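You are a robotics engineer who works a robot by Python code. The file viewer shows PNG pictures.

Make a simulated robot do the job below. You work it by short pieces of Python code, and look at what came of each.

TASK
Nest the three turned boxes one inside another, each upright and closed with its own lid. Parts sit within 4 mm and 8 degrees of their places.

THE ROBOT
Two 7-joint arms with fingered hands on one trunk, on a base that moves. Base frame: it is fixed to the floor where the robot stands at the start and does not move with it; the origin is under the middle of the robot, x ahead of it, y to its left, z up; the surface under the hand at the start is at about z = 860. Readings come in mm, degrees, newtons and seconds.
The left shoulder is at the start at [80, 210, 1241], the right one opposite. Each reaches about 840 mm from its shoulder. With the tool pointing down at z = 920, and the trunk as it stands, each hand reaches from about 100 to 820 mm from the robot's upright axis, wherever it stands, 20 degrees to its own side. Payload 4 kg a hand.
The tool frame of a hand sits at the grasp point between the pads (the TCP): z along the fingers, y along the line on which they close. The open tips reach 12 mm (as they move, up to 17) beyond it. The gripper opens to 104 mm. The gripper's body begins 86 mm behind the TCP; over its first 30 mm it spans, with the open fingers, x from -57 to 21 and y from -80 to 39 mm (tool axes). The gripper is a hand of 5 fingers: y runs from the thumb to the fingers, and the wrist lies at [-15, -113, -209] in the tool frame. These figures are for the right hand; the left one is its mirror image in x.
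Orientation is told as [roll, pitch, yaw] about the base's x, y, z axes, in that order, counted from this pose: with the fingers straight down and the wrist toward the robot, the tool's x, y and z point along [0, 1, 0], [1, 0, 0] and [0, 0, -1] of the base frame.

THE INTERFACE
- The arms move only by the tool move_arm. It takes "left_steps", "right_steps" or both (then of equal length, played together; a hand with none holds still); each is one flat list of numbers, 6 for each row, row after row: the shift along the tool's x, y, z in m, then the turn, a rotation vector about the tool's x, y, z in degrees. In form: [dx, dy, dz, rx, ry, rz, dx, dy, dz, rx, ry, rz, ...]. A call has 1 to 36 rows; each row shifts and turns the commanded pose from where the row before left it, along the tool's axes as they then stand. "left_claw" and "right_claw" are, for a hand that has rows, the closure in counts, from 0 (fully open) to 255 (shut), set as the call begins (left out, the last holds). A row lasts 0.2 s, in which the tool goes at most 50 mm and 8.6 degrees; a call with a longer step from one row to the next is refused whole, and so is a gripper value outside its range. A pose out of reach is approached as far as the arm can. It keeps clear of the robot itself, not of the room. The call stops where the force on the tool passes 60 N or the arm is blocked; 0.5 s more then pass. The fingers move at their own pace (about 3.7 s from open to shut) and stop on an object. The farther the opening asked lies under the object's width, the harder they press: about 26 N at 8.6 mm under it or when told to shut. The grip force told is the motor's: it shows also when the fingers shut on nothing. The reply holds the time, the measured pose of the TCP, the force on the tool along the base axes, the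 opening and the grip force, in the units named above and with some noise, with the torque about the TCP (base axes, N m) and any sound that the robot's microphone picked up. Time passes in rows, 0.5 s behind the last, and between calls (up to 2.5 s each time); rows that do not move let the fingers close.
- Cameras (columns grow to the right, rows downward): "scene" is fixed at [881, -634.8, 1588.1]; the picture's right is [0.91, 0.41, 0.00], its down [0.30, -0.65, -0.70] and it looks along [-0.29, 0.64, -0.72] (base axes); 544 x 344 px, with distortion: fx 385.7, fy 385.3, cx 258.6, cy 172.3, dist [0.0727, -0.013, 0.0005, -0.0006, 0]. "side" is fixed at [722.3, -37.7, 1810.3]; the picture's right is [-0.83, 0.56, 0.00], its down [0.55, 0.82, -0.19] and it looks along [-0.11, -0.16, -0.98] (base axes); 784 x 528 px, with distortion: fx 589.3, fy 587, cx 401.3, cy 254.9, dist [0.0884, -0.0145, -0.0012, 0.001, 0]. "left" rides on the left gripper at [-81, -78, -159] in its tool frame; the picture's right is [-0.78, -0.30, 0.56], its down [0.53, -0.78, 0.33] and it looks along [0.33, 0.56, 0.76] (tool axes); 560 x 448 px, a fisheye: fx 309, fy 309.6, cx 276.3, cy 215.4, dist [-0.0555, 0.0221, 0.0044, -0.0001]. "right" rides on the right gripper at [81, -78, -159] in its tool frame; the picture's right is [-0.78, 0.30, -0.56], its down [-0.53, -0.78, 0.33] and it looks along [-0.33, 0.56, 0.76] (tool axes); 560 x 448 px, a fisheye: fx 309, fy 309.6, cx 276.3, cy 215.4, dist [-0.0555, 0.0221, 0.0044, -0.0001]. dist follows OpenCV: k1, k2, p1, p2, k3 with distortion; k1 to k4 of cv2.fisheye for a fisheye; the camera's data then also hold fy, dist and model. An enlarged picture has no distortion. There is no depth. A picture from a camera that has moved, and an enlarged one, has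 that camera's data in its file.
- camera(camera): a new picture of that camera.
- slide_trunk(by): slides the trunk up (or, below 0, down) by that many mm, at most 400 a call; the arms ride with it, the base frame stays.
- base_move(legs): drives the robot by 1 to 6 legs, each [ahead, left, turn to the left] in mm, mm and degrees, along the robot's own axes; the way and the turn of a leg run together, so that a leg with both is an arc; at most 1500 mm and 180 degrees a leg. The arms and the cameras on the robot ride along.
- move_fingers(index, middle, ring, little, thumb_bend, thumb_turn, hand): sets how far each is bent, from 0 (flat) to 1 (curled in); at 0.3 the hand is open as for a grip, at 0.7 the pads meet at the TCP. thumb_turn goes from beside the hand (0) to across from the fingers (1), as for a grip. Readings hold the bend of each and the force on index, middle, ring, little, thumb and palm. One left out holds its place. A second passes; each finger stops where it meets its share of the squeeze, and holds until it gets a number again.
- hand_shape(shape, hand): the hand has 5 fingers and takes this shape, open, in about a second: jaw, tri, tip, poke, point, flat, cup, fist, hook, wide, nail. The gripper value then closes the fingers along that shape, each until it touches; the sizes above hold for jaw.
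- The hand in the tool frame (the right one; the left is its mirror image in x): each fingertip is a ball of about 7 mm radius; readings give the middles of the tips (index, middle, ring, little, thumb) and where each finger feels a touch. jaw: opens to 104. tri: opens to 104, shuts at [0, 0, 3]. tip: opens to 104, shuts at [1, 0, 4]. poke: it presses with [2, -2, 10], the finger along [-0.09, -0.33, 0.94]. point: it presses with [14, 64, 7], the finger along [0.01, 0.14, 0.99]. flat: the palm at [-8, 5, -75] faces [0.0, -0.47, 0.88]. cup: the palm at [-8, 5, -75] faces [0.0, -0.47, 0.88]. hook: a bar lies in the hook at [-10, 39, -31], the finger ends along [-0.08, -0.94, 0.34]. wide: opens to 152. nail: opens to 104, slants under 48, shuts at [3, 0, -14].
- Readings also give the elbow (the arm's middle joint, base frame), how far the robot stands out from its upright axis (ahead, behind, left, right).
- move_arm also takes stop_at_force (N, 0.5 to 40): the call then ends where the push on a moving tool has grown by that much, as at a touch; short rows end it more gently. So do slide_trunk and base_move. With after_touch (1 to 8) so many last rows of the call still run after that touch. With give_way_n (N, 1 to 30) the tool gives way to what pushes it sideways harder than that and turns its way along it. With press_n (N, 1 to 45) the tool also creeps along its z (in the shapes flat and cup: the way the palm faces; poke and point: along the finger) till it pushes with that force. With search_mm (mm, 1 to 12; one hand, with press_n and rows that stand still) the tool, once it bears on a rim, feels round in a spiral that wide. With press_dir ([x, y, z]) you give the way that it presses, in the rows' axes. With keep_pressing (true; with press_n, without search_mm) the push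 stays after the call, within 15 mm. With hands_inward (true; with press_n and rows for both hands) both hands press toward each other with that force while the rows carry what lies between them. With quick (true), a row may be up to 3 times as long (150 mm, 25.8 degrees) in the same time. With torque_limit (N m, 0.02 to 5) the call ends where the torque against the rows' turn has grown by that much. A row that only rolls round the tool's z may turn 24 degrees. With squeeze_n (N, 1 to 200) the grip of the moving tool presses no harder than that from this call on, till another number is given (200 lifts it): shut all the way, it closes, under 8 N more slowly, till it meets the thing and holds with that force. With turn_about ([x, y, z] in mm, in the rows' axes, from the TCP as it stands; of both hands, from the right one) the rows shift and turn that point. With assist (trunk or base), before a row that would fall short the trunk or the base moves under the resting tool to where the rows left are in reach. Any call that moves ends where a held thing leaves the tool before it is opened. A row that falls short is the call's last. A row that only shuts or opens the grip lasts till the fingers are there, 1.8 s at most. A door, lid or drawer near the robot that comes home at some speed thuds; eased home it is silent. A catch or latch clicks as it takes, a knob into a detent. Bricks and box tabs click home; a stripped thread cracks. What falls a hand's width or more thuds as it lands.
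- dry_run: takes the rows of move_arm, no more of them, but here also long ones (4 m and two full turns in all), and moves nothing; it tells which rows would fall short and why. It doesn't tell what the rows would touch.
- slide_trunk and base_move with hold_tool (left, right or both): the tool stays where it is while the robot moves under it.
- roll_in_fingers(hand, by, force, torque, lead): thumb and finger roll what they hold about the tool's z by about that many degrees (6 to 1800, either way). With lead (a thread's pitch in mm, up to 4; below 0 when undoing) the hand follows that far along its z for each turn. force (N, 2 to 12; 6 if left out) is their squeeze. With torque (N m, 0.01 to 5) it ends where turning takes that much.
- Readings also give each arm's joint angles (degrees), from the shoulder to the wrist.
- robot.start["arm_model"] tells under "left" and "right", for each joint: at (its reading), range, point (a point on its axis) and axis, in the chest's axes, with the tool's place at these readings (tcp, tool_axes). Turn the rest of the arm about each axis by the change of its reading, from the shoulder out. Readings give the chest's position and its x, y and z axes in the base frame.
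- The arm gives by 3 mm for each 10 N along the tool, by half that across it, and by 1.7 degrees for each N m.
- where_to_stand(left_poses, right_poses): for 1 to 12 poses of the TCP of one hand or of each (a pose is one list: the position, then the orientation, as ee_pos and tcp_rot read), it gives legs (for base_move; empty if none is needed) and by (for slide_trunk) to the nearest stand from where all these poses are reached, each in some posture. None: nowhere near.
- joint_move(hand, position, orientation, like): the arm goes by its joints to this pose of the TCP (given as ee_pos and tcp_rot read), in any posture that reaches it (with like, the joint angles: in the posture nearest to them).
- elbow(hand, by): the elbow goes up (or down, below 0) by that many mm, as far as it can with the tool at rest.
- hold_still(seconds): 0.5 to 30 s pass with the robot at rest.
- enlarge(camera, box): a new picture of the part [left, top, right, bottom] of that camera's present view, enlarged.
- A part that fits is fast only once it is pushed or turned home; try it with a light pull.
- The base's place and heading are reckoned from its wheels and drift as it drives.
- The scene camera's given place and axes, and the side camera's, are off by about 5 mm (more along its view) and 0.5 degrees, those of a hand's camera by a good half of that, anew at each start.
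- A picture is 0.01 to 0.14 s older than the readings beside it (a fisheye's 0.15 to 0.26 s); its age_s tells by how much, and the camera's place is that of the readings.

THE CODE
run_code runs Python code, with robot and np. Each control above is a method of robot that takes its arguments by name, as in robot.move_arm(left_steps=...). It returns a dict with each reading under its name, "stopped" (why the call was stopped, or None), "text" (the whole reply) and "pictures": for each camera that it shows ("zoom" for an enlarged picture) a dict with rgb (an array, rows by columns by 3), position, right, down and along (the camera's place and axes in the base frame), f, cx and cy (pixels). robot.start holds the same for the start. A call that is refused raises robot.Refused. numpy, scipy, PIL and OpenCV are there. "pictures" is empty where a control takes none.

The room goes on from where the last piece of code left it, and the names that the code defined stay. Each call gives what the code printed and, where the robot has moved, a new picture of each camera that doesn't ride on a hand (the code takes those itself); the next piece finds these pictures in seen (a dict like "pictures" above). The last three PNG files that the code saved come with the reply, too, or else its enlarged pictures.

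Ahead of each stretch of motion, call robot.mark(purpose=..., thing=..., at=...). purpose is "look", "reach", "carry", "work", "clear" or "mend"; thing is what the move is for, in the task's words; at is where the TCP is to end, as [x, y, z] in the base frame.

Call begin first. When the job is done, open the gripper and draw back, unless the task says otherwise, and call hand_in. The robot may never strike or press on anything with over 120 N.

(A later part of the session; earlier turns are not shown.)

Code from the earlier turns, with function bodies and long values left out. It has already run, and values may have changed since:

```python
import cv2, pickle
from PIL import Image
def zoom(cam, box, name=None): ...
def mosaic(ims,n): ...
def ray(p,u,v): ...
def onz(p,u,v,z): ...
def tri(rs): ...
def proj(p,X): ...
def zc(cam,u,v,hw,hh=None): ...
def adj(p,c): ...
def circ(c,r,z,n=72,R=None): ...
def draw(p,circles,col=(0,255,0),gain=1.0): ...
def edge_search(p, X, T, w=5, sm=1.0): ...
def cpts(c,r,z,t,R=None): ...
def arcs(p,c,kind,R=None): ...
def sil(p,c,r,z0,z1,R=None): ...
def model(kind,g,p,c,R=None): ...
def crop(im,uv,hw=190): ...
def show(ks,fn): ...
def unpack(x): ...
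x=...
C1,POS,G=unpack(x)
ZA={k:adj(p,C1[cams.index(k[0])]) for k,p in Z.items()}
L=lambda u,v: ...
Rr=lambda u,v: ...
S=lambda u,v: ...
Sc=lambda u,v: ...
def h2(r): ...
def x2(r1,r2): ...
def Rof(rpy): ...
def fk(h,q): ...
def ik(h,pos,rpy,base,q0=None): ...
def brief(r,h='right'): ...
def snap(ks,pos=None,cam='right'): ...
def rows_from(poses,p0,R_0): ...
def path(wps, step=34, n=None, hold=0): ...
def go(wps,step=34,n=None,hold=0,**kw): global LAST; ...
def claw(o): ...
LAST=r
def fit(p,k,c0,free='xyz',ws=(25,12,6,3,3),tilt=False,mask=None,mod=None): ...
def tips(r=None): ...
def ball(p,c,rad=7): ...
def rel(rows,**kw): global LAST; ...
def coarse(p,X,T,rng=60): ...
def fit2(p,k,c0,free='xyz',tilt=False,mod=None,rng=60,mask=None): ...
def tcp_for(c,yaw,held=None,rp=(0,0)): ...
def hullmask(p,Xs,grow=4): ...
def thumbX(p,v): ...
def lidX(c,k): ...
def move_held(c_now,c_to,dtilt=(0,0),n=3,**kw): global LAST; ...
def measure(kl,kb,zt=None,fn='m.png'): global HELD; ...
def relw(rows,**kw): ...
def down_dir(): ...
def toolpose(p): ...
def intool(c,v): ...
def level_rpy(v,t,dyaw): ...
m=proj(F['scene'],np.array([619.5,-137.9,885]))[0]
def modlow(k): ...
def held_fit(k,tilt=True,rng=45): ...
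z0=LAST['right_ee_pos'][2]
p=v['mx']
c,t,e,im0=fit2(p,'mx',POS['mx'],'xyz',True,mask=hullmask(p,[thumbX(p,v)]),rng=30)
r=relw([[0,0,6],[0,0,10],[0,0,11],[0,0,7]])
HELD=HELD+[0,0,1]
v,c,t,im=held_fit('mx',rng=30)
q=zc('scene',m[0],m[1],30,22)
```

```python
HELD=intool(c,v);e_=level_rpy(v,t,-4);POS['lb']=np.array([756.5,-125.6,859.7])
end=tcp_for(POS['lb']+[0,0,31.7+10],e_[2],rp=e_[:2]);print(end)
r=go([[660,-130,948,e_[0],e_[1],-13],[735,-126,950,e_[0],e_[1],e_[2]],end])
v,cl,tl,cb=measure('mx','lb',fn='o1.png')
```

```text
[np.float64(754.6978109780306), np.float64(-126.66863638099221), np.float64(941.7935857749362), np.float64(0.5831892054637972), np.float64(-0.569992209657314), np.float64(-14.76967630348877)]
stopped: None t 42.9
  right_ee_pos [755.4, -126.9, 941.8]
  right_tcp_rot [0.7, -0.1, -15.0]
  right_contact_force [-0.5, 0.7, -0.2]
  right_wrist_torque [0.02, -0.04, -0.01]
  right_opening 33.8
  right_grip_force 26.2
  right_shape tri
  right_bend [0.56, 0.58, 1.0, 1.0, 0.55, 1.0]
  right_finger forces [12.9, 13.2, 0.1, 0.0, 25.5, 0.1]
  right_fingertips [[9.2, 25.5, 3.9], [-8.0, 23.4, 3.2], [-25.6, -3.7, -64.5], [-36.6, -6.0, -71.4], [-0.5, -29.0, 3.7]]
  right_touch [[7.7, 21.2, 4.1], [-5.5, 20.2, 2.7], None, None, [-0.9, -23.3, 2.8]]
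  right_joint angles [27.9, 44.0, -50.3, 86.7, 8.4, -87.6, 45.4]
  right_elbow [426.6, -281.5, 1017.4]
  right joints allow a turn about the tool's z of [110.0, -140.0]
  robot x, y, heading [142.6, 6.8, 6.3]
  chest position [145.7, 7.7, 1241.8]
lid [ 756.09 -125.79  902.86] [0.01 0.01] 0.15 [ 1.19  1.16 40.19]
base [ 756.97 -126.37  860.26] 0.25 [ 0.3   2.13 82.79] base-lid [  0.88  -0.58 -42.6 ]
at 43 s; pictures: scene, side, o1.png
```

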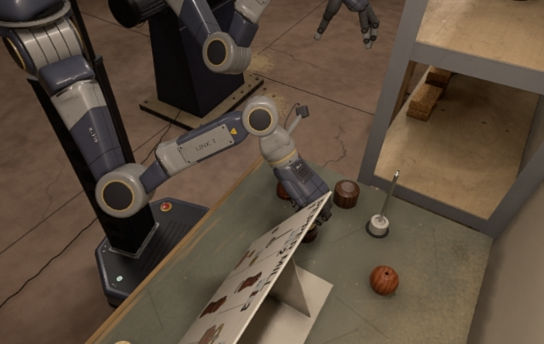

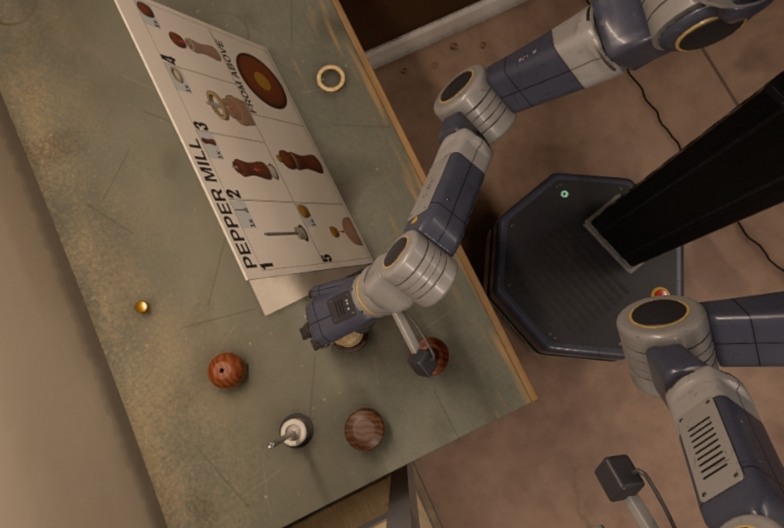

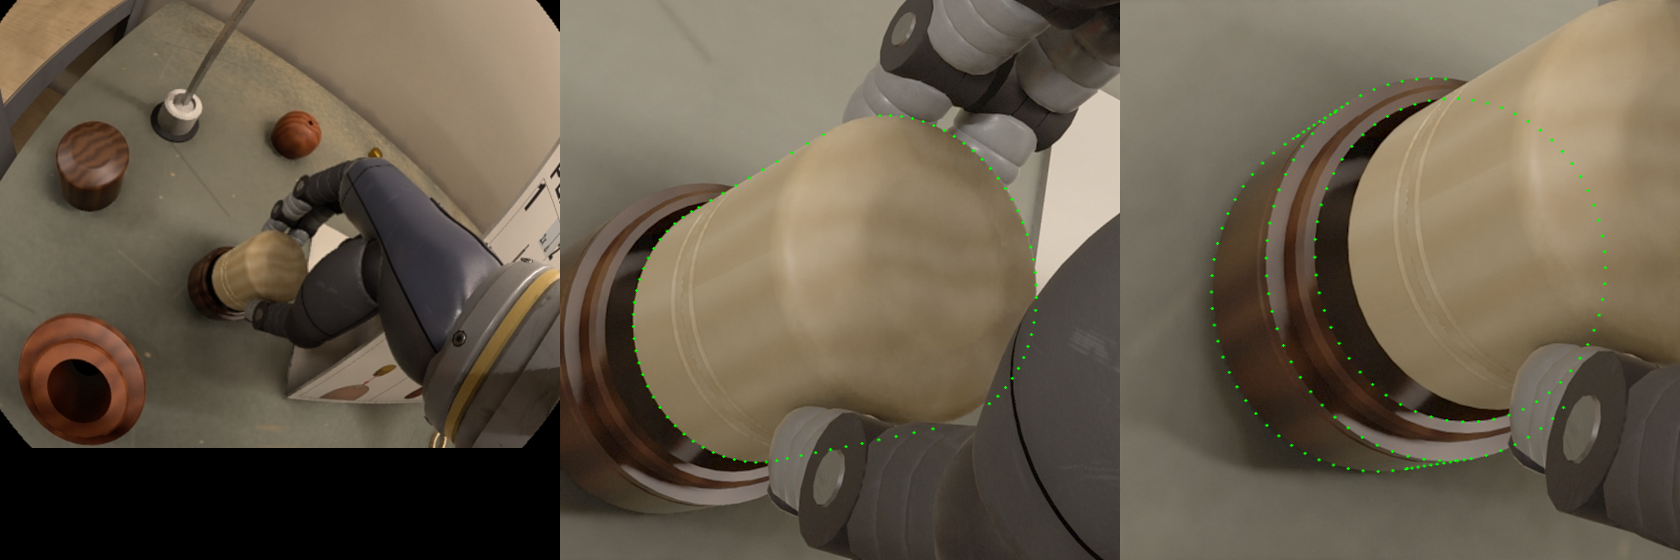

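```python
POS['lb']=cb.copy()
r=move_held(cl,cb+[0,0,31.7+3],(0,0),n=2)
v,cl,tl,cb=measure('mx','lb',fn='o2.png');d=cb-cl
if np.hypot(d[0],d[1])<1.5 and 32.5<-d[2]<37:
    POS['lb']=cb.copy();z0=LAST['right_ee_pos'][2]
    r=relw([[d[0],d[1],-1.5],[0,0,-3],[0,0,-4],[0,0,-5],[0,0,-5],[0,0,-5],[0,0,-4],[0,0,-2.5],[0,0,-1.5],[0,0,-1.5],[0,0,-1.5]],stop_at_force=3)
    print('went down',z0-r['right_ee_pos'][2])
    v,cl,tl,cb=measure('mx','lb',fn='o3.png')
```

```text
stopped: None t 43.7
  right_ee_pos [757.2, -127.5, 933.0]
  right_tcp_rot [0.7, -0.3, -14.9]
  right_contact_force [0.4, 0.9, -1.1]
  right_wrist_torque [0.02, 0.03, -0.03]
  right_opening 32.9
  right_grip_force 25.9
  right_shape tri
  right_bend [0.56, 0.58, 1.0, 1.0, 0.55, 1.0]
  right_finger forces [13.4, 12.7, 0.1, 0.0, 25.3, 0.0]
  right_fingertips [[9.2, 25.5, 3.9], [-8.5, 23.3, 2.9], [-25.6, -3.7, -64.5], [-36.6, -6.0, -71.4], [0.6, -29.2, 3.1]]
  right_touch [[8.3, 20.9, 3.7], [-6.2, 20.2, 3.4], None, None, [1.2, -23.2, 2.9]]
  right_joint angles [28.2, 43.0, -50.6, 86.0, 7.7, -86.0, 45.3]
  right_elbow [421.5, -279.8, 1014.5]
  right joints allow a turn about the tool's z of [70.0, -140.0]
  robot x, y, heading [142.6, 6.8, 6.3]
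  chest position [145.7, 7.6, 1241.8]
lid [ 757.9  -127.36  892.49] [-0.76  0.11] 0.15 [ 1.05  1.2  40.45]
base [ 756.95 -125.9   858.83] 0.24 [ 1.75 -0.23 74.11] base-lid [ -0.95   1.45 -33.65]
at 44 s; pictures: scene, side, o2.png
```

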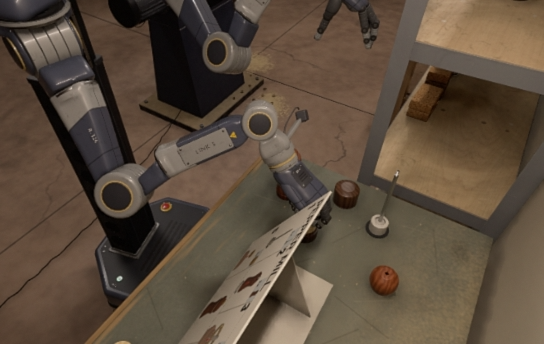

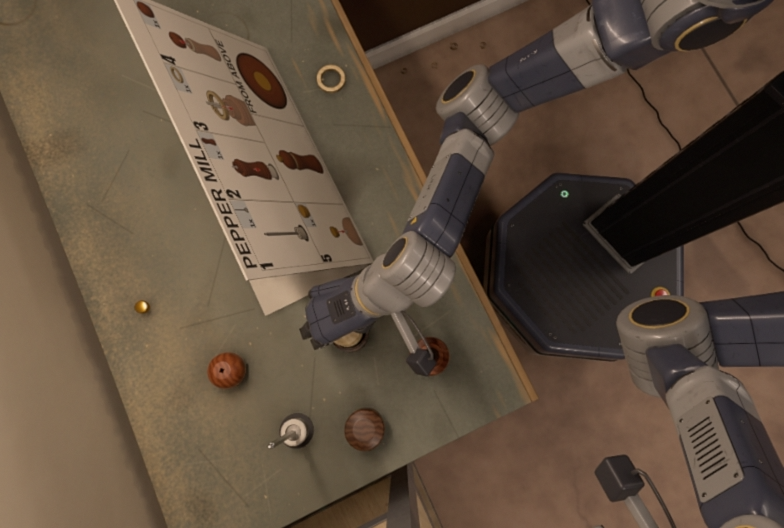

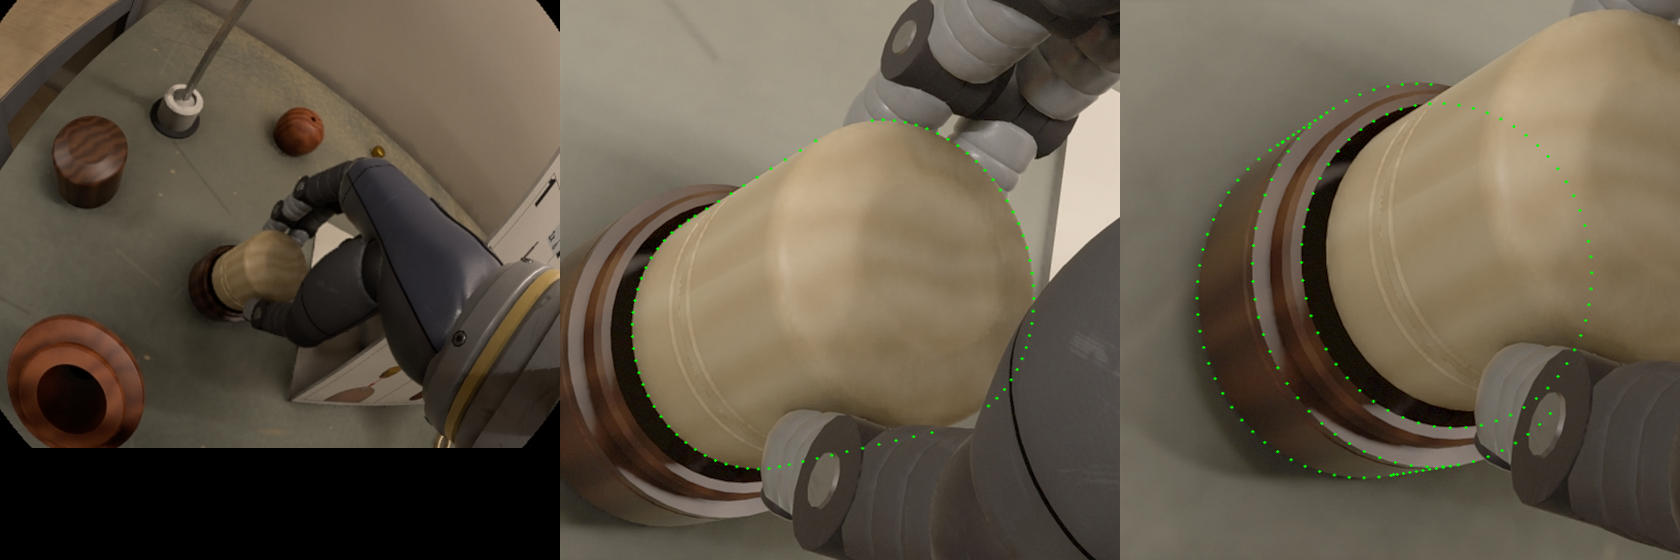

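```python
POS['lb']=cb.copy();z0=LAST['right_ee_pos'][2]
r=relw([[-.8,1.15,-0.7],[0,0,-2],[0,0,-3.5],[0,0,-5],[0,0,-5],[0,0,-5],[0,0,-4.5],[0,0,-2.5],[0,0,-1.5],[0,0,-1.5],[0,0,-1.5],[0,0,-1]],stop_at_force=3)
print('went down',z0-r['right_ee_pos'][2])
v,cl,tl,cb=measure('mx','lb',fn='o3.png')
```

```text
stopped: stopped in row 9 (right hand): the force on the tool changed by as much as was asked; the commanded pose now lies on the row's line, as far along as the tool got t 46.1
  right_ee_pos [755.2, -127.0, 908.5]
  right_tcp_rot [0.7, -0.2, -14.9]
  right_contact_force [-0.3, -0.3, 0.9]
  right_wrist_torque [0.02, -0.01, 0.03]
  right_opening 32.9
  right_grip_force 25.9
  right_shape tri
  right_bend [0.56, 0.58, 1.0, 1.0, 0.55, 1.0]
  right_finger forces [13.7, 13.1, 0.0, 0.0, 25.6, 0.0]
  right_fingertips [[9.2, 25.5, 3.9], [-8.5, 23.3, 2.9], [-25.6, -3.7, -64.5], [-36.6, -6.0, -71.4], [0.6, -29.2, 3.1]]
  right_touch [[8.7, 21.0, 3.8], [-5.0, 20.4, 2.6], None, None, [1.2, -24.5, 3.4]]
  right_joint angles [28.4, 40.2, -51.4, 84.3, 5.6, -82.4, 45.7]
  right_elbow [409.5, -276.7, 1002.9]
  right joints allow a turn about the tool's z of [110.0, -140.0]
  robot x, y, heading [142.6, 6.8, 6.3]
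  chest position [145.5, 7.7, 1241.8]
  stopped in row 9 (right hand) the force on the tool changed by as much as was asked; the commanded pose now lies on the row's line, as far along as the tool got
went down 24.5
lid [ 755.12 -123.9   867.54] [-0.25  0.57] 0.3 [ 1.54  0.17 39.32]
base [ 755.83 -124.84  858.85] 0.0 [ 0.69  1.09 48.  ] base-lid [ 0.72 -0.94 -8.69]
at 46 s; pictures: scene, side, o3.png
```

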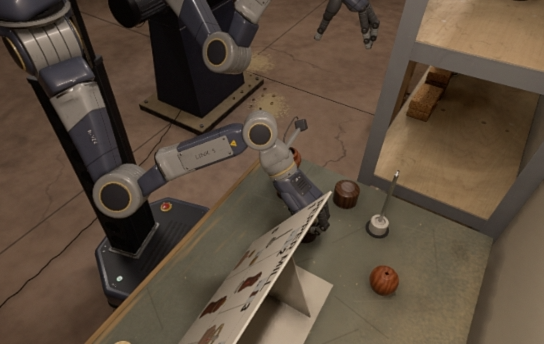

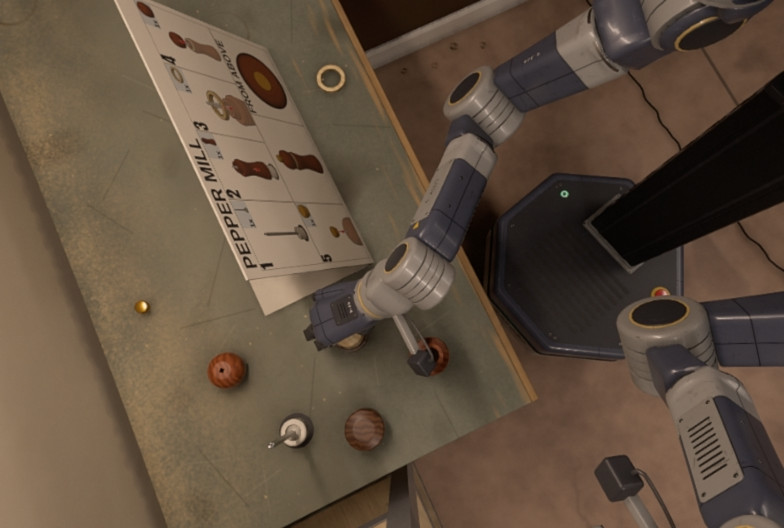

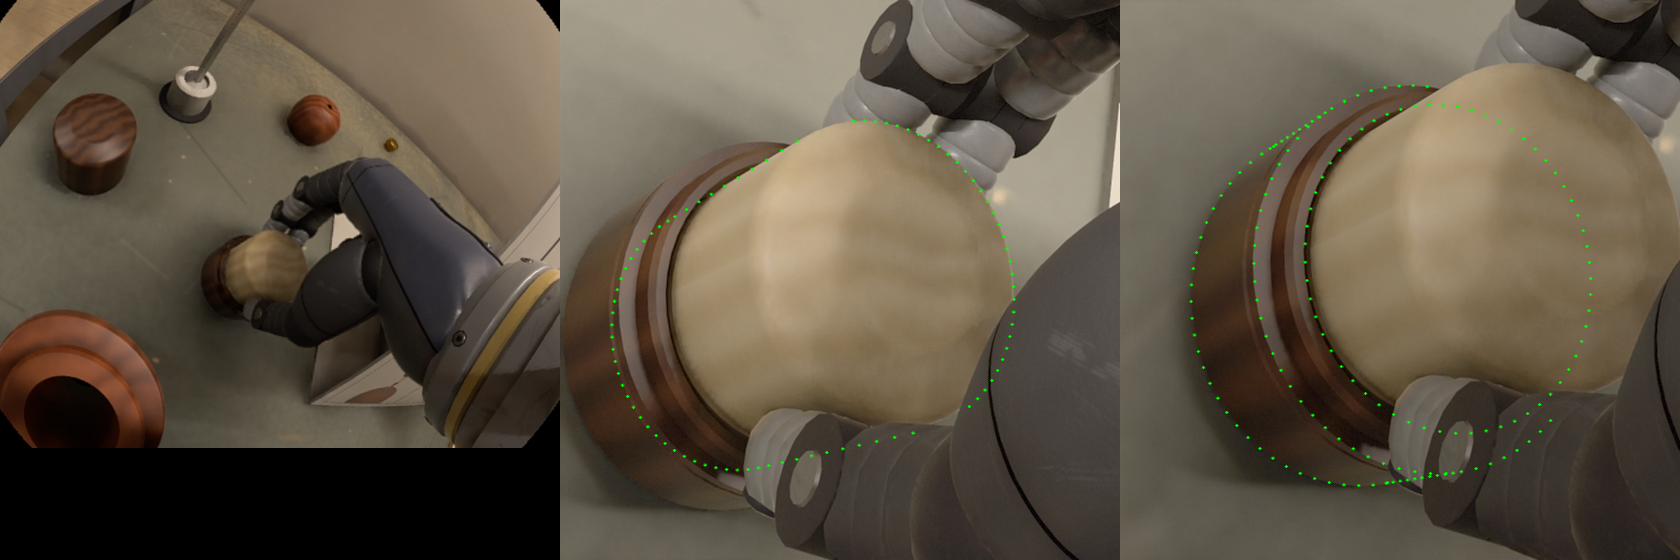

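```python
P_=unpack(x)[1]
for k in('lb','mb','sb'):
    for cam in('right','left'):
        p=ZA[cam,k];best=[]
        for z in np.arange(1,12,.5):
            t_=arcs(p,P_[k],'far')[8:-8];X,T=cpts(P_[k],G[k]['ri'],z,t_);e,n,st=edge_search(p,X,T,8);best.append((round(float(np.median(abs(((e-proj(p,X))*n).sum(1)))),2),float(z)))
        print(k,cam,sorted(best)[:3])
```

```text
lb right [(0.75, 6.0), (1.0, 5.5), (2.0, 6.5)]
lb left [(1.0, 1.5), (1.5, 1.0), (1.5, 2.0)]
mb right [(0.25, 4.0), (1.0, 4.5), (1.5, 3.5)]
mb left [(0.25, 4.0), (1.0, 4.5), (1.25, 3.5)]
sb right [(0.75, 5.5), (1.0, 5.0), (1.5, 9.0)]
sb left [(0.75, 5.5), (1.0, 5.0), (1.5, 4.5)]
at 46 s; pictures: none, as the robot has not moved
```

```python
robot.mark(purpose='clear',thing='middle box',at=[756,-122,940])
r=rel([[0,0,0]],right_claw=claw(80))
if r['right_opening']>62:
    robot.mark(purpose='reach',thing='lid of the large box',at=[813,9,888])
    r=go([[756,-122,938,0,0,-15],[778,-58,952,0,0,-13],[809,2,940,0,0,-10.5],[813,8.5,925,0,0,-10]])
    v=snap(['ll','lb']);p=v['ll'];c,t,e,im0=fit2(p,'ll',POS['ll'],'xyz',mask=hullmask(p,[thumbX(p,v)]));print(c,e,intool(c,v))
    print(fit2(p,'ll',c,'xyz',True,mask=hullmask(p,[thumbX(p,v)]))[:3])
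    q=zc('scene',308,226,36,26);q2=zc('scene',310,160,80,60)
    Image.fromarray(mosaic([v['full']['rgb'],im0,q['rgb'],q2['rgb']],2)).save('o4.png')
```

```text
stopped: None t 47.8
  right_ee_pos [755.2, -127.0, 908.3]
  right_tcp_rot [0.7, -0.2, -14.9]
  right_contact_force [0.1, -0.1, -0.4]
  right_mean force [0.18, -0.08, 0.16]
  right_wrist_torque [0.02, -0.02, -0.03]
  right_opening 81.9
  right_grip_force 0.1
  right_shape tri
  right_bend [0.39, 0.39, 0.95, 0.97, 0.38, 0.99]
  right_finger forces [0.0, 0.0, 0.1, 0.1, 0.0, 0.0]
  right_fingertips [[7.6, 47.0, 4.6], [-8.1, 47.4, 4.1], [-24.9, -7.1, -55.3], [-36.3, -8.6, -63.1], [0.5, -49.3, 2.8]]
  right_joint angles [28.4, 40.2, -51.4, 84.3, 5.6, -82.4, 45.7]
  right_elbow [409.5, -276.7, 1002.9]
  right joints allow a turn about the tool's z of [110.0, -140.0]
  robot x, y, heading [142.6, 6.8, 6.3]
  chest position [145.6, 7.7, 1241.8]
stopped: None t 49.8
  right_ee_pos [814.7, 10.3, 924.4]
  right_tcp_rot [-0.1, -0.4, -10.2]
  right_contact_force [-0.8, 0.0, -0.4]
  right_wrist_torque [-0.01, 0.01, 0.02]
  right_opening 81.0
  right_grip_force 0.0
  right_shape tri
  right_bend [0.39, 0.39, 0.95, 0.96, 0.39, 0.99]
  right_finger forces [0.0, 0.0, 0.0, 0.0, 0.1, 0.1]
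  right_fingertips [[7.6, 47.0, 4.6], [-8.1, 47.4, 4.1], [-25.5, -7.1, -54.9], [-35.6, -9.5, -62.0], [0.3, -48.2, 3.2]]
  right_joint angles [3.0, 56.8, -48.3, 57.4, 9.5, -77.1, 53.9]
  right_elbow [488.2, -196.1, 1067.0]
  right joints allow a turn about the tool's z of [50.0, -100.0]
  robot x, y, heading [142.6, 6.8, 6.3]
  chest position [145.9, 8.1, 1242.3]
[814.52   8.58 855.81] 0.24481748846761658 [-1.73  0.94 66.34]
(array([814.58,   8.61, 855.7 ]), array([ 0.28, -0.06]), np.float64(0.24967205548809132))
at 50 s; pictures: scene, side, o4.png
```

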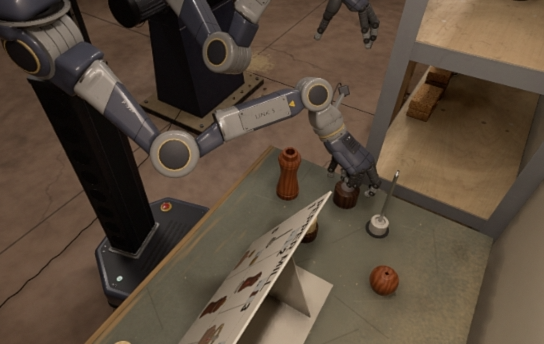

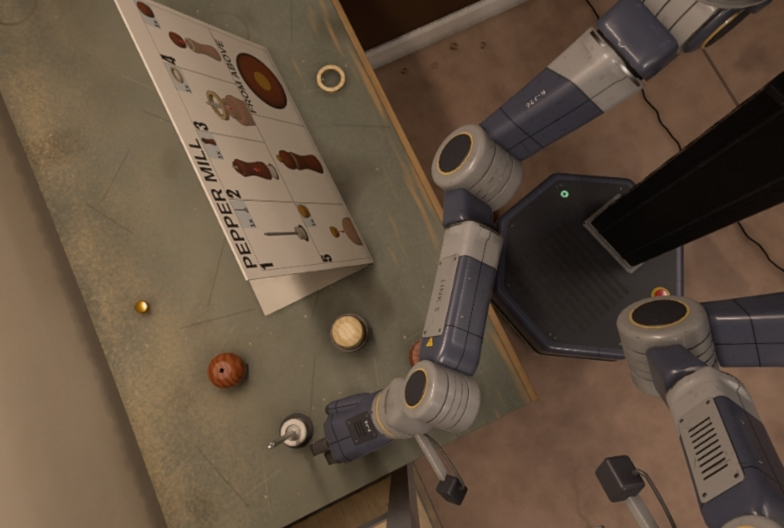

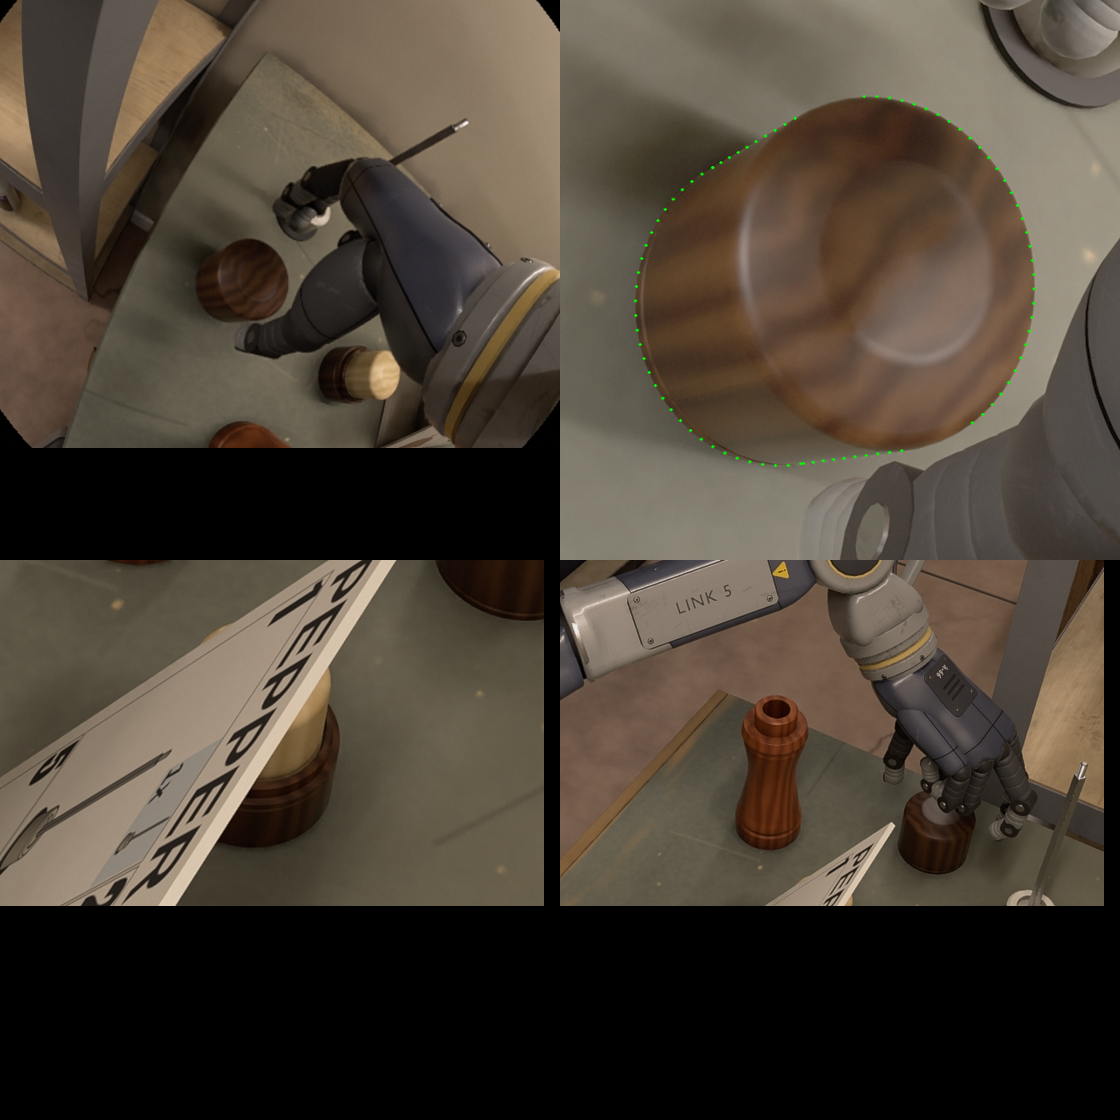

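```python
r=rel([[-.4,0,8],[-.4,0,13],[-.3,0,11],[0,0,4.5]])
r=rel([[0,0,0]]*7,right_claw=255)
HELD=np.array([0.5,1,27.5])
v,c,t,im=held_fit('ll');q=zc('scene',330,170,70,50);Image.fromarray(mosaic([v['full']['rgb'],im,q['rgb']],3)).save('o5.png')
```

```text
stopped: None t 50.8
  right_ee_pos [812.4, 6.8, 888.5]
  right_tcp_rot [-0.1, -0.4, -10.2]
  right_contact_force [0.7, 0.7, -0.7]
  right_wrist_torque [-0.02, -0.01, 0.04]
  right_opening 81.0
  right_grip_force 0.0
  right_shape tri
  right_bend [0.39, 0.39, 0.95, 0.96, 0.39, 0.99]
  right_finger forces [0.1, 0.0, 0.0, 0.0, 0.0, 0.0]
  right_fingertips [[7.6, 47.0, 4.6], [-8.1, 47.4, 4.1], [-25.5, -7.1, -54.9], [-35.6, -9.5, -62.0], [0.3, -48.2, 3.2]]
  right_joint angles [3.1, 53.7, -48.8, 55.2, 7.5, -72.6, 55.0]
  right_elbow [480.0, -195.5, 1053.7]
  right joints allow a turn about the tool's z of [50.0, -90.0]
  robot x, y, heading [142.6, 6.8, 6.3]
  chest position [145.9, 8.2, 1242.3]
stopped: None t 54.0
  right_ee_pos [812.6, 7.0, 888.0]
  right_tcp_rot [0.0, -0.4, -10.2]
  right_contact_force [-0.7, 0.9, 1.1]
  right_mean force [-0.07, -0.14, 0.14]
  right_wrist_torque [-0.01, 0.03, -0.02]
  right_opening 45.3
  right_grip_force 26.0
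  right_shape tri
  right_bend [0.51, 0.52, 1.0, 1.0, 0.54, 1.0]
  right_finger forces [13.2, 12.1, 0.0, 0.0, 25.2, 0.1]
  right_fingertips [[9.6, 32.8, 4.6], [-8.7, 31.4, 4.3], [-25.5, -4.9, -66.7], [-36.7, -6.5, -71.2], [-0.1, -35.3, 3.0]]
  right_touch [[8.6, 27.7, 4.6], [-7.1, 27.3, 3.6], None, None, [1.9, -29.9, 2.6]]
  right_joint angles [3.0, 53.7, -48.8, 55.1, 7.5, -72.5, 55.0]
  right_elbow [480.0, -195.5, 1053.7]
  right joints allow a turn about the tool's z of [50.0, -90.0]
  robot x, y, heading [142.6, 6.8, 6.3]
  chest position [145.9, 8.2, 1242.3]
ll [815.2    8.24 858.87] [-1.5  -1.81] 0.06 [ 0.98  1.96 27.75]
at 54 s; pictures: scene, side, o5.png
```

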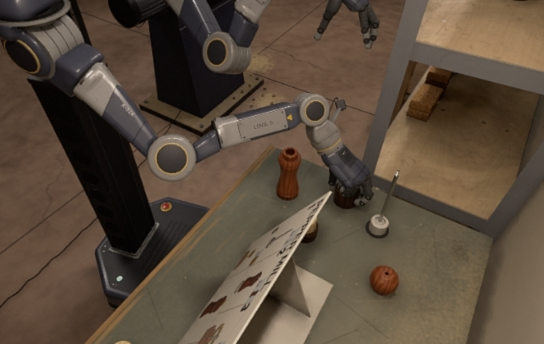

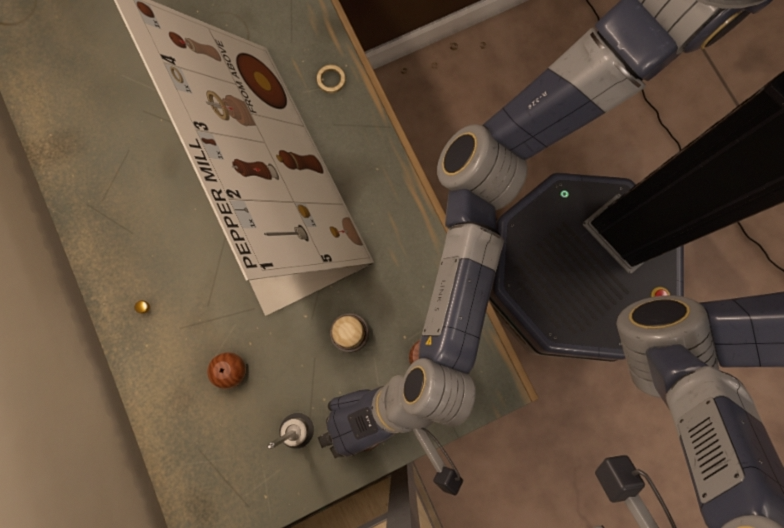

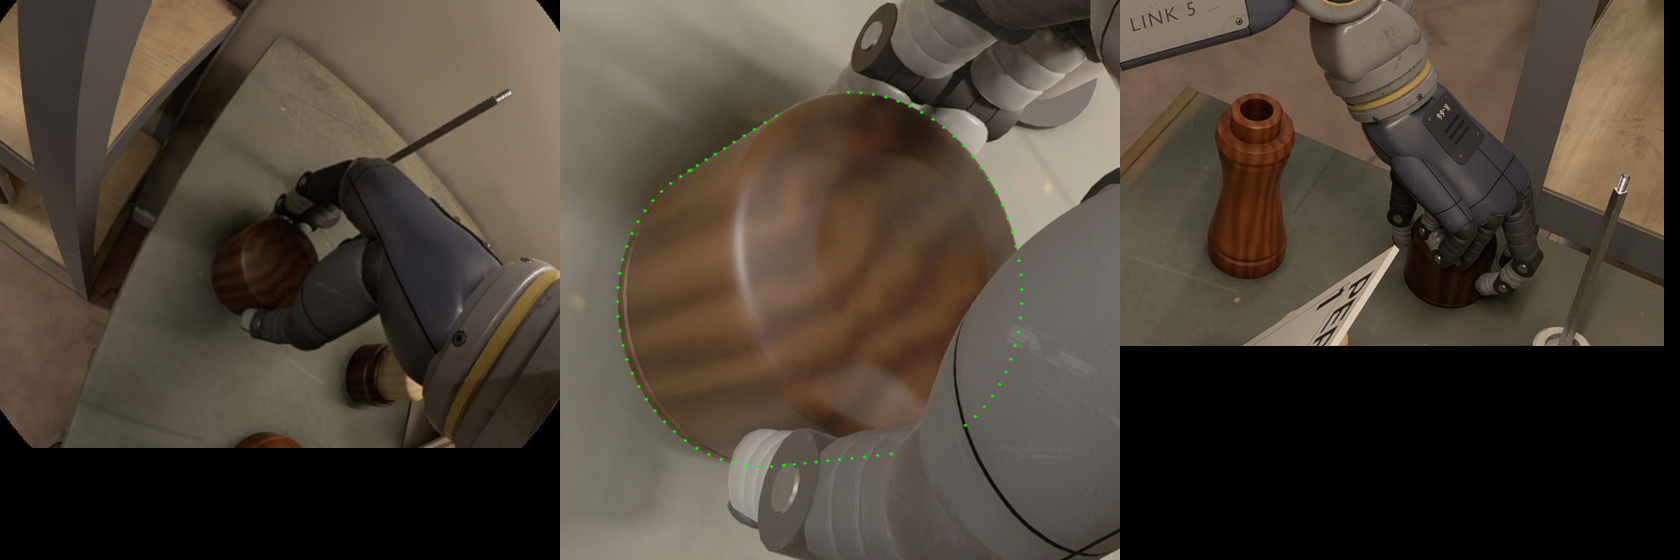

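```python
q=adj(zc('side',349,332,45,30),C1[0]);c1,_,e,imS=fit2(q,'lb',P_['lb'],'xy',rng=16);print('large base moved by',c1-P_['lb'],e)
c2,_,e,imS2=fit2(q,'mx',c1+[0,0,5.8],'xy',rng=12);print('middle box off by',c2-c1,e)
Image.fromarray(mosaic([imS,imS2],2)).save('o6.png')
HELD=intool(c,v);e_=level_rpy(v,t*0.85,-5);POS['lb']=np.array([756.6,-125.7,859.3])+c1-P_['lb']
end=tcp_for(POS['lb']+[0,0,70],e_[2],rp=e_[:2]);print(end)
robot.mark(purpose='carry',thing='lid of the large box',at=[755,-127,921])
r=go([[810,4,925,0,0,-10.5],[790,-45,964,e_[0],e_[1],-13],[760,-112,966,e_[0],e_[1],e_[2]],end])
v,cl,tl,cb=measure('ll','lb',fn='o7.png')
```

```text
large base moved by [ 0.08 -0.05  0.  ] 0.4713387796178746
middle box off by [ 0.35 -0.27  5.8 ] 0.5095916327298335
[np.float64(755.0729671124136), np.float64(-126.90127847607958), np.float64(957.069990198489), np.float64(1.1214974464258958), np.float64(1.4452610480781303), np.float64(-15.032005337847608)]
stopped: None t 56.0
  right_ee_pos [754.4, -127.7, 956.9]
  right_tcp_rot [1.1, 1.8, -14.7]
  right_contact_force [0.1, 0.0, 0.0]
  right_wrist_torque [-0.04, 0.01, -0.01]
  right_opening 45.3
  right_grip_force 25.8
  right_shape tri
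  right_bend [0.51, 0.52, 1.0, 1.0, 0.54, 1.0]
  right_finger forces [13.1, 12.0, 0.0, 0.0, 25.0, 0.0]
  right_fingertips [[9.6, 32.8, 4.6], [-8.7, 31.4, 4.3], [-24.8, -3.2, -65.9], [-36.7, -6.5, -71.2], [-0.1, -35.3, 3.0]]
  right_touch [[7.4, 27.7, 3.6], [-7.0, 27.2, 4.3], None, None, [1.1, -30.1, 3.2]]
  right_joint angles [26.1, 45.8, -46.6, 86.1, 10.4, -90.6, 43.1]
  right_elbow [430.8, -274.3, 1023.0]
  right joints allow a turn about the tool's z of [60.0, -140.0]
  robot x, y, heading [142.6, 6.8, 6.3]
  chest position [145.8, 7.7, 1241.8]
lid [ 757.55 -126.21  928.5 ] [0.29 0.65] 0.03 [ 0.92  1.97 28.11]
base [ 758.48 -127.58  851.27] 0.37 [ -1.65   5.6  105.23] base-lid [  0.93  -1.37 -77.23]
at 56 s; pictures: scene, side, o6.png, o7.png
```

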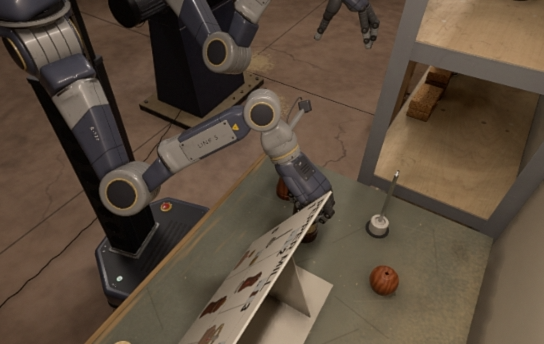

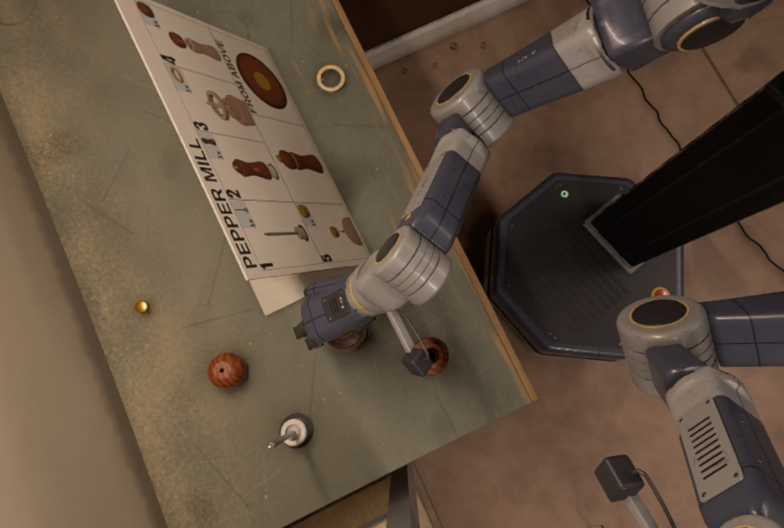

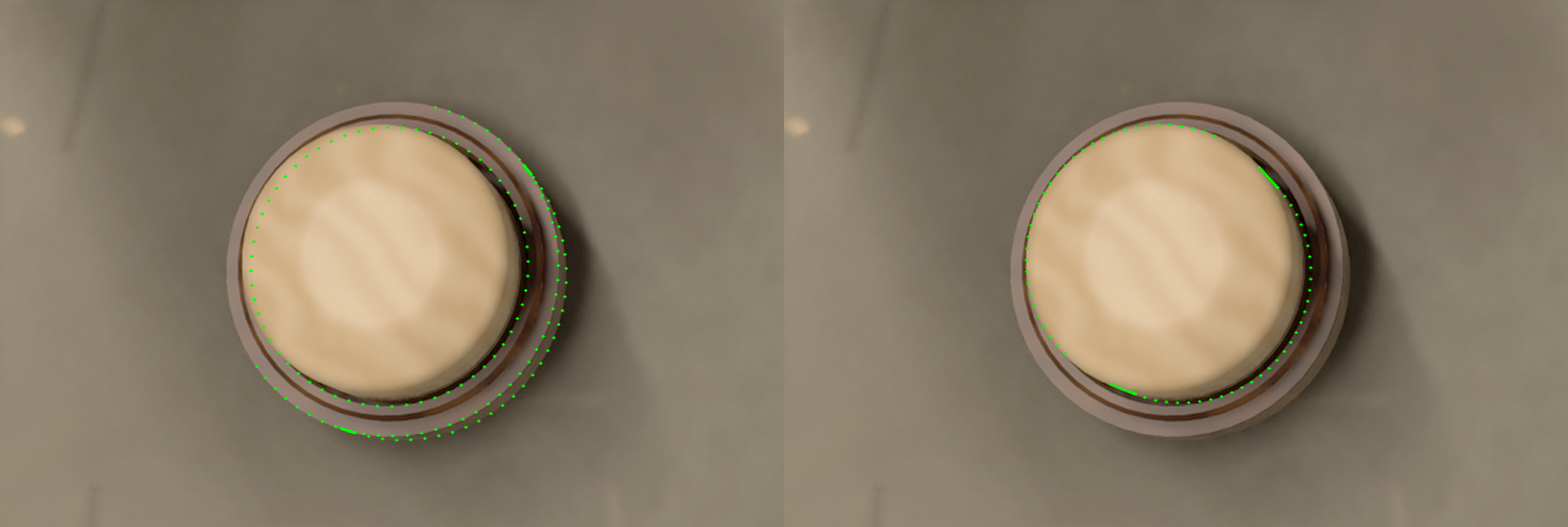

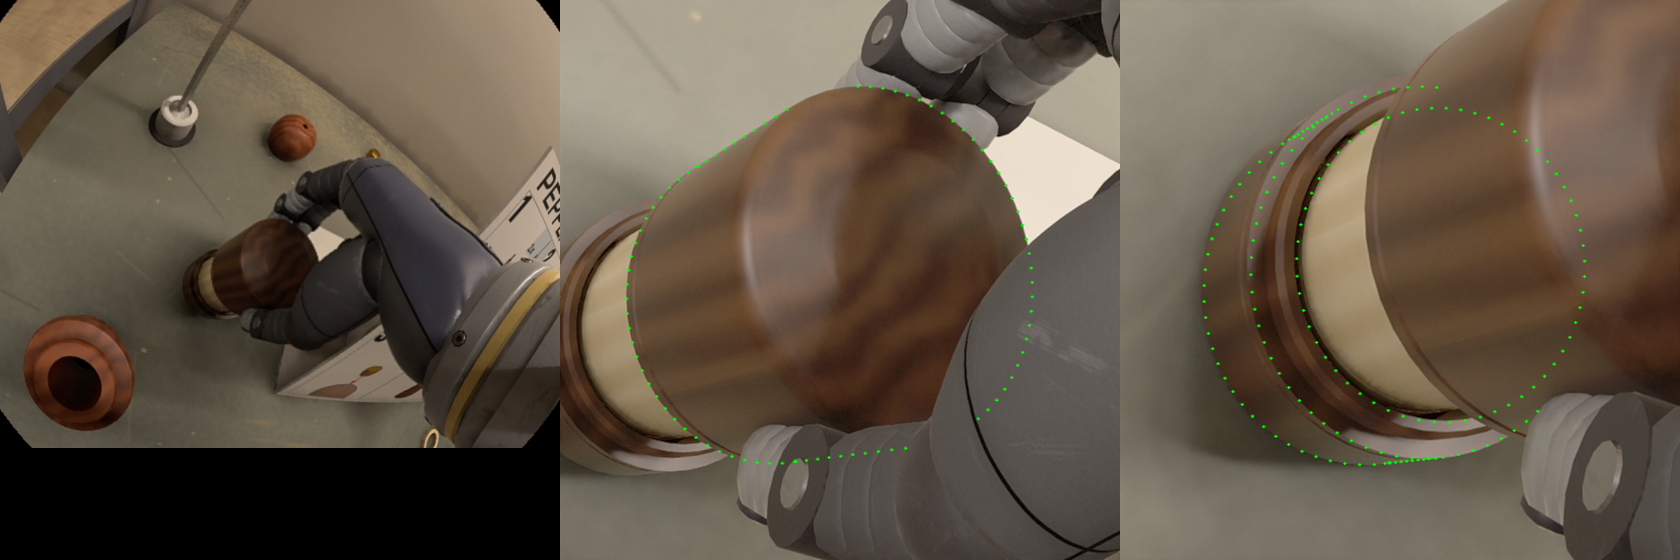

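```python
def refit_base(v,cl,kl,kb,fn):
    p=v[kb];mk=hullmask(p,[thumbX(p,v),lidX(cl,kl)])
    c1,_,e,im0=fit(p,kb,POS[kb],'xy',ws=(14,8,5,3,3),mask=mk);print('z fixed',c1,round(e,2),c1-cl)
    c2,_,e,im1=fit(p,kb,c1,'xyz',ws=(3,3,2.5,2.5),mask=mk);print('z free',c2,round(e,2),c2-cl)
    Image.fromarray(mosaic([im0,im1],2)).save(fn);return c1,c2
c1,c2=refit_base(v,cl,'ll','lb','o8.png')
```

```text
z fixed [ 757.73 -124.67  859.3 ] 0.22 [  0.18   1.54 -69.2 ]
z free [ 757.8  -124.79  858.82] 0.24 [  0.25   1.42 -69.68]
at 56 s; pictures: o8.png
```

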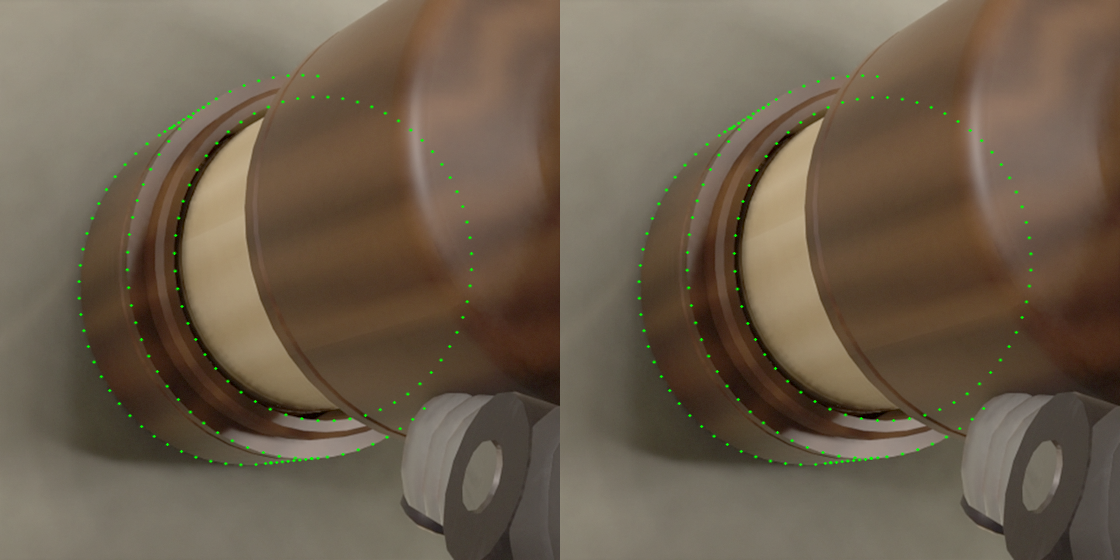

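```python
r=move_held(cl,c2+[-.2,-.1,31.7+4],(-0.3,-0.5),n=6)
v,cl,tl,cb=measure('ll','lb',fn='p1.png')
c1,c2=refit_base(v,cl,'ll','lb','p2.png')
q=adj(zc('scene',308,226,30,22),C1[1]);q2=adj(zc('side',349,332,45,30),C1[0])
cc=P_['lb']+cl-c2
Image.fromarray(mosaic([cv2.resize(draw(q,[modlow('ll')(q,cc,None)[0][::2],modlow('lb')(q,P_['lb'],None)[0][::2]],gain=1.8),None,fx=1.5,fy=1.5,interpolation=cv2.INTER_CUBIC),draw(q2,[circ(cc,29.5,0,36),circ(cc,29.3,41.3,36)],gain=1.6)],2)).save('p3.png')
```

```text
stopped: None t 57.5
  right_ee_pos [755.2, -126.0, 922.0]
  right_tcp_rot [1.0, 1.2, -14.7]
  right_contact_force [-0.2, -0.7, -0.4]
  right_wrist_torque [0.0, 0.03, 0.04]
  right_opening 45.3
  right_grip_force 26.2
  right_shape tri
  right_bend [0.51, 0.52, 1.0, 1.0, 0.54, 1.0]
  right_finger forces [13.1, 12.2, 0.0, 0.1, 25.1, 0.0]
  right_fingertips [[9.6, 32.8, 4.6], [-8.7, 31.4, 4.3], [-24.8, -3.2, -65.9], [-36.7, -6.5, -71.2], [-0.1, -35.3, 3.0]]
  right_touch [[8.1, 28.0, 4.3], [-7.0, 27.7, 4.5], None, None, [1.2, -29.6, 3.3]]
  right_joint angles [27.2, 42.3, -49.3, 84.3, 7.8, -85.2, 44.4]
  right_elbow [418.2, -277.3, 1011.1]
  right joints allow a turn about the tool's z of [110.0, -130.0]
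  robot x, y, heading [142.6, 6.8, 6.3]
  chest position [145.7, 7.7, 1242.0]
lid [ 756.44 -124.42  894.58] [0.35 0.31] 0.04 [ 1.07  1.85 28.05]
base [ 755.99 -126.3   857.36] 0.0 [-1.5   2.77 65.22] base-lid [ -0.45  -1.88 -37.22]
z fixed [ 755.71 -125.66  859.3 ] 0.0 [ -0.73  -1.24 -35.28]
z free [ 755.98 -126.29  857.38] 0.0 [ -0.46  -1.87 -37.19]
at 58 s; pictures: scene, side, p1.png, p2.png, p3.png
```

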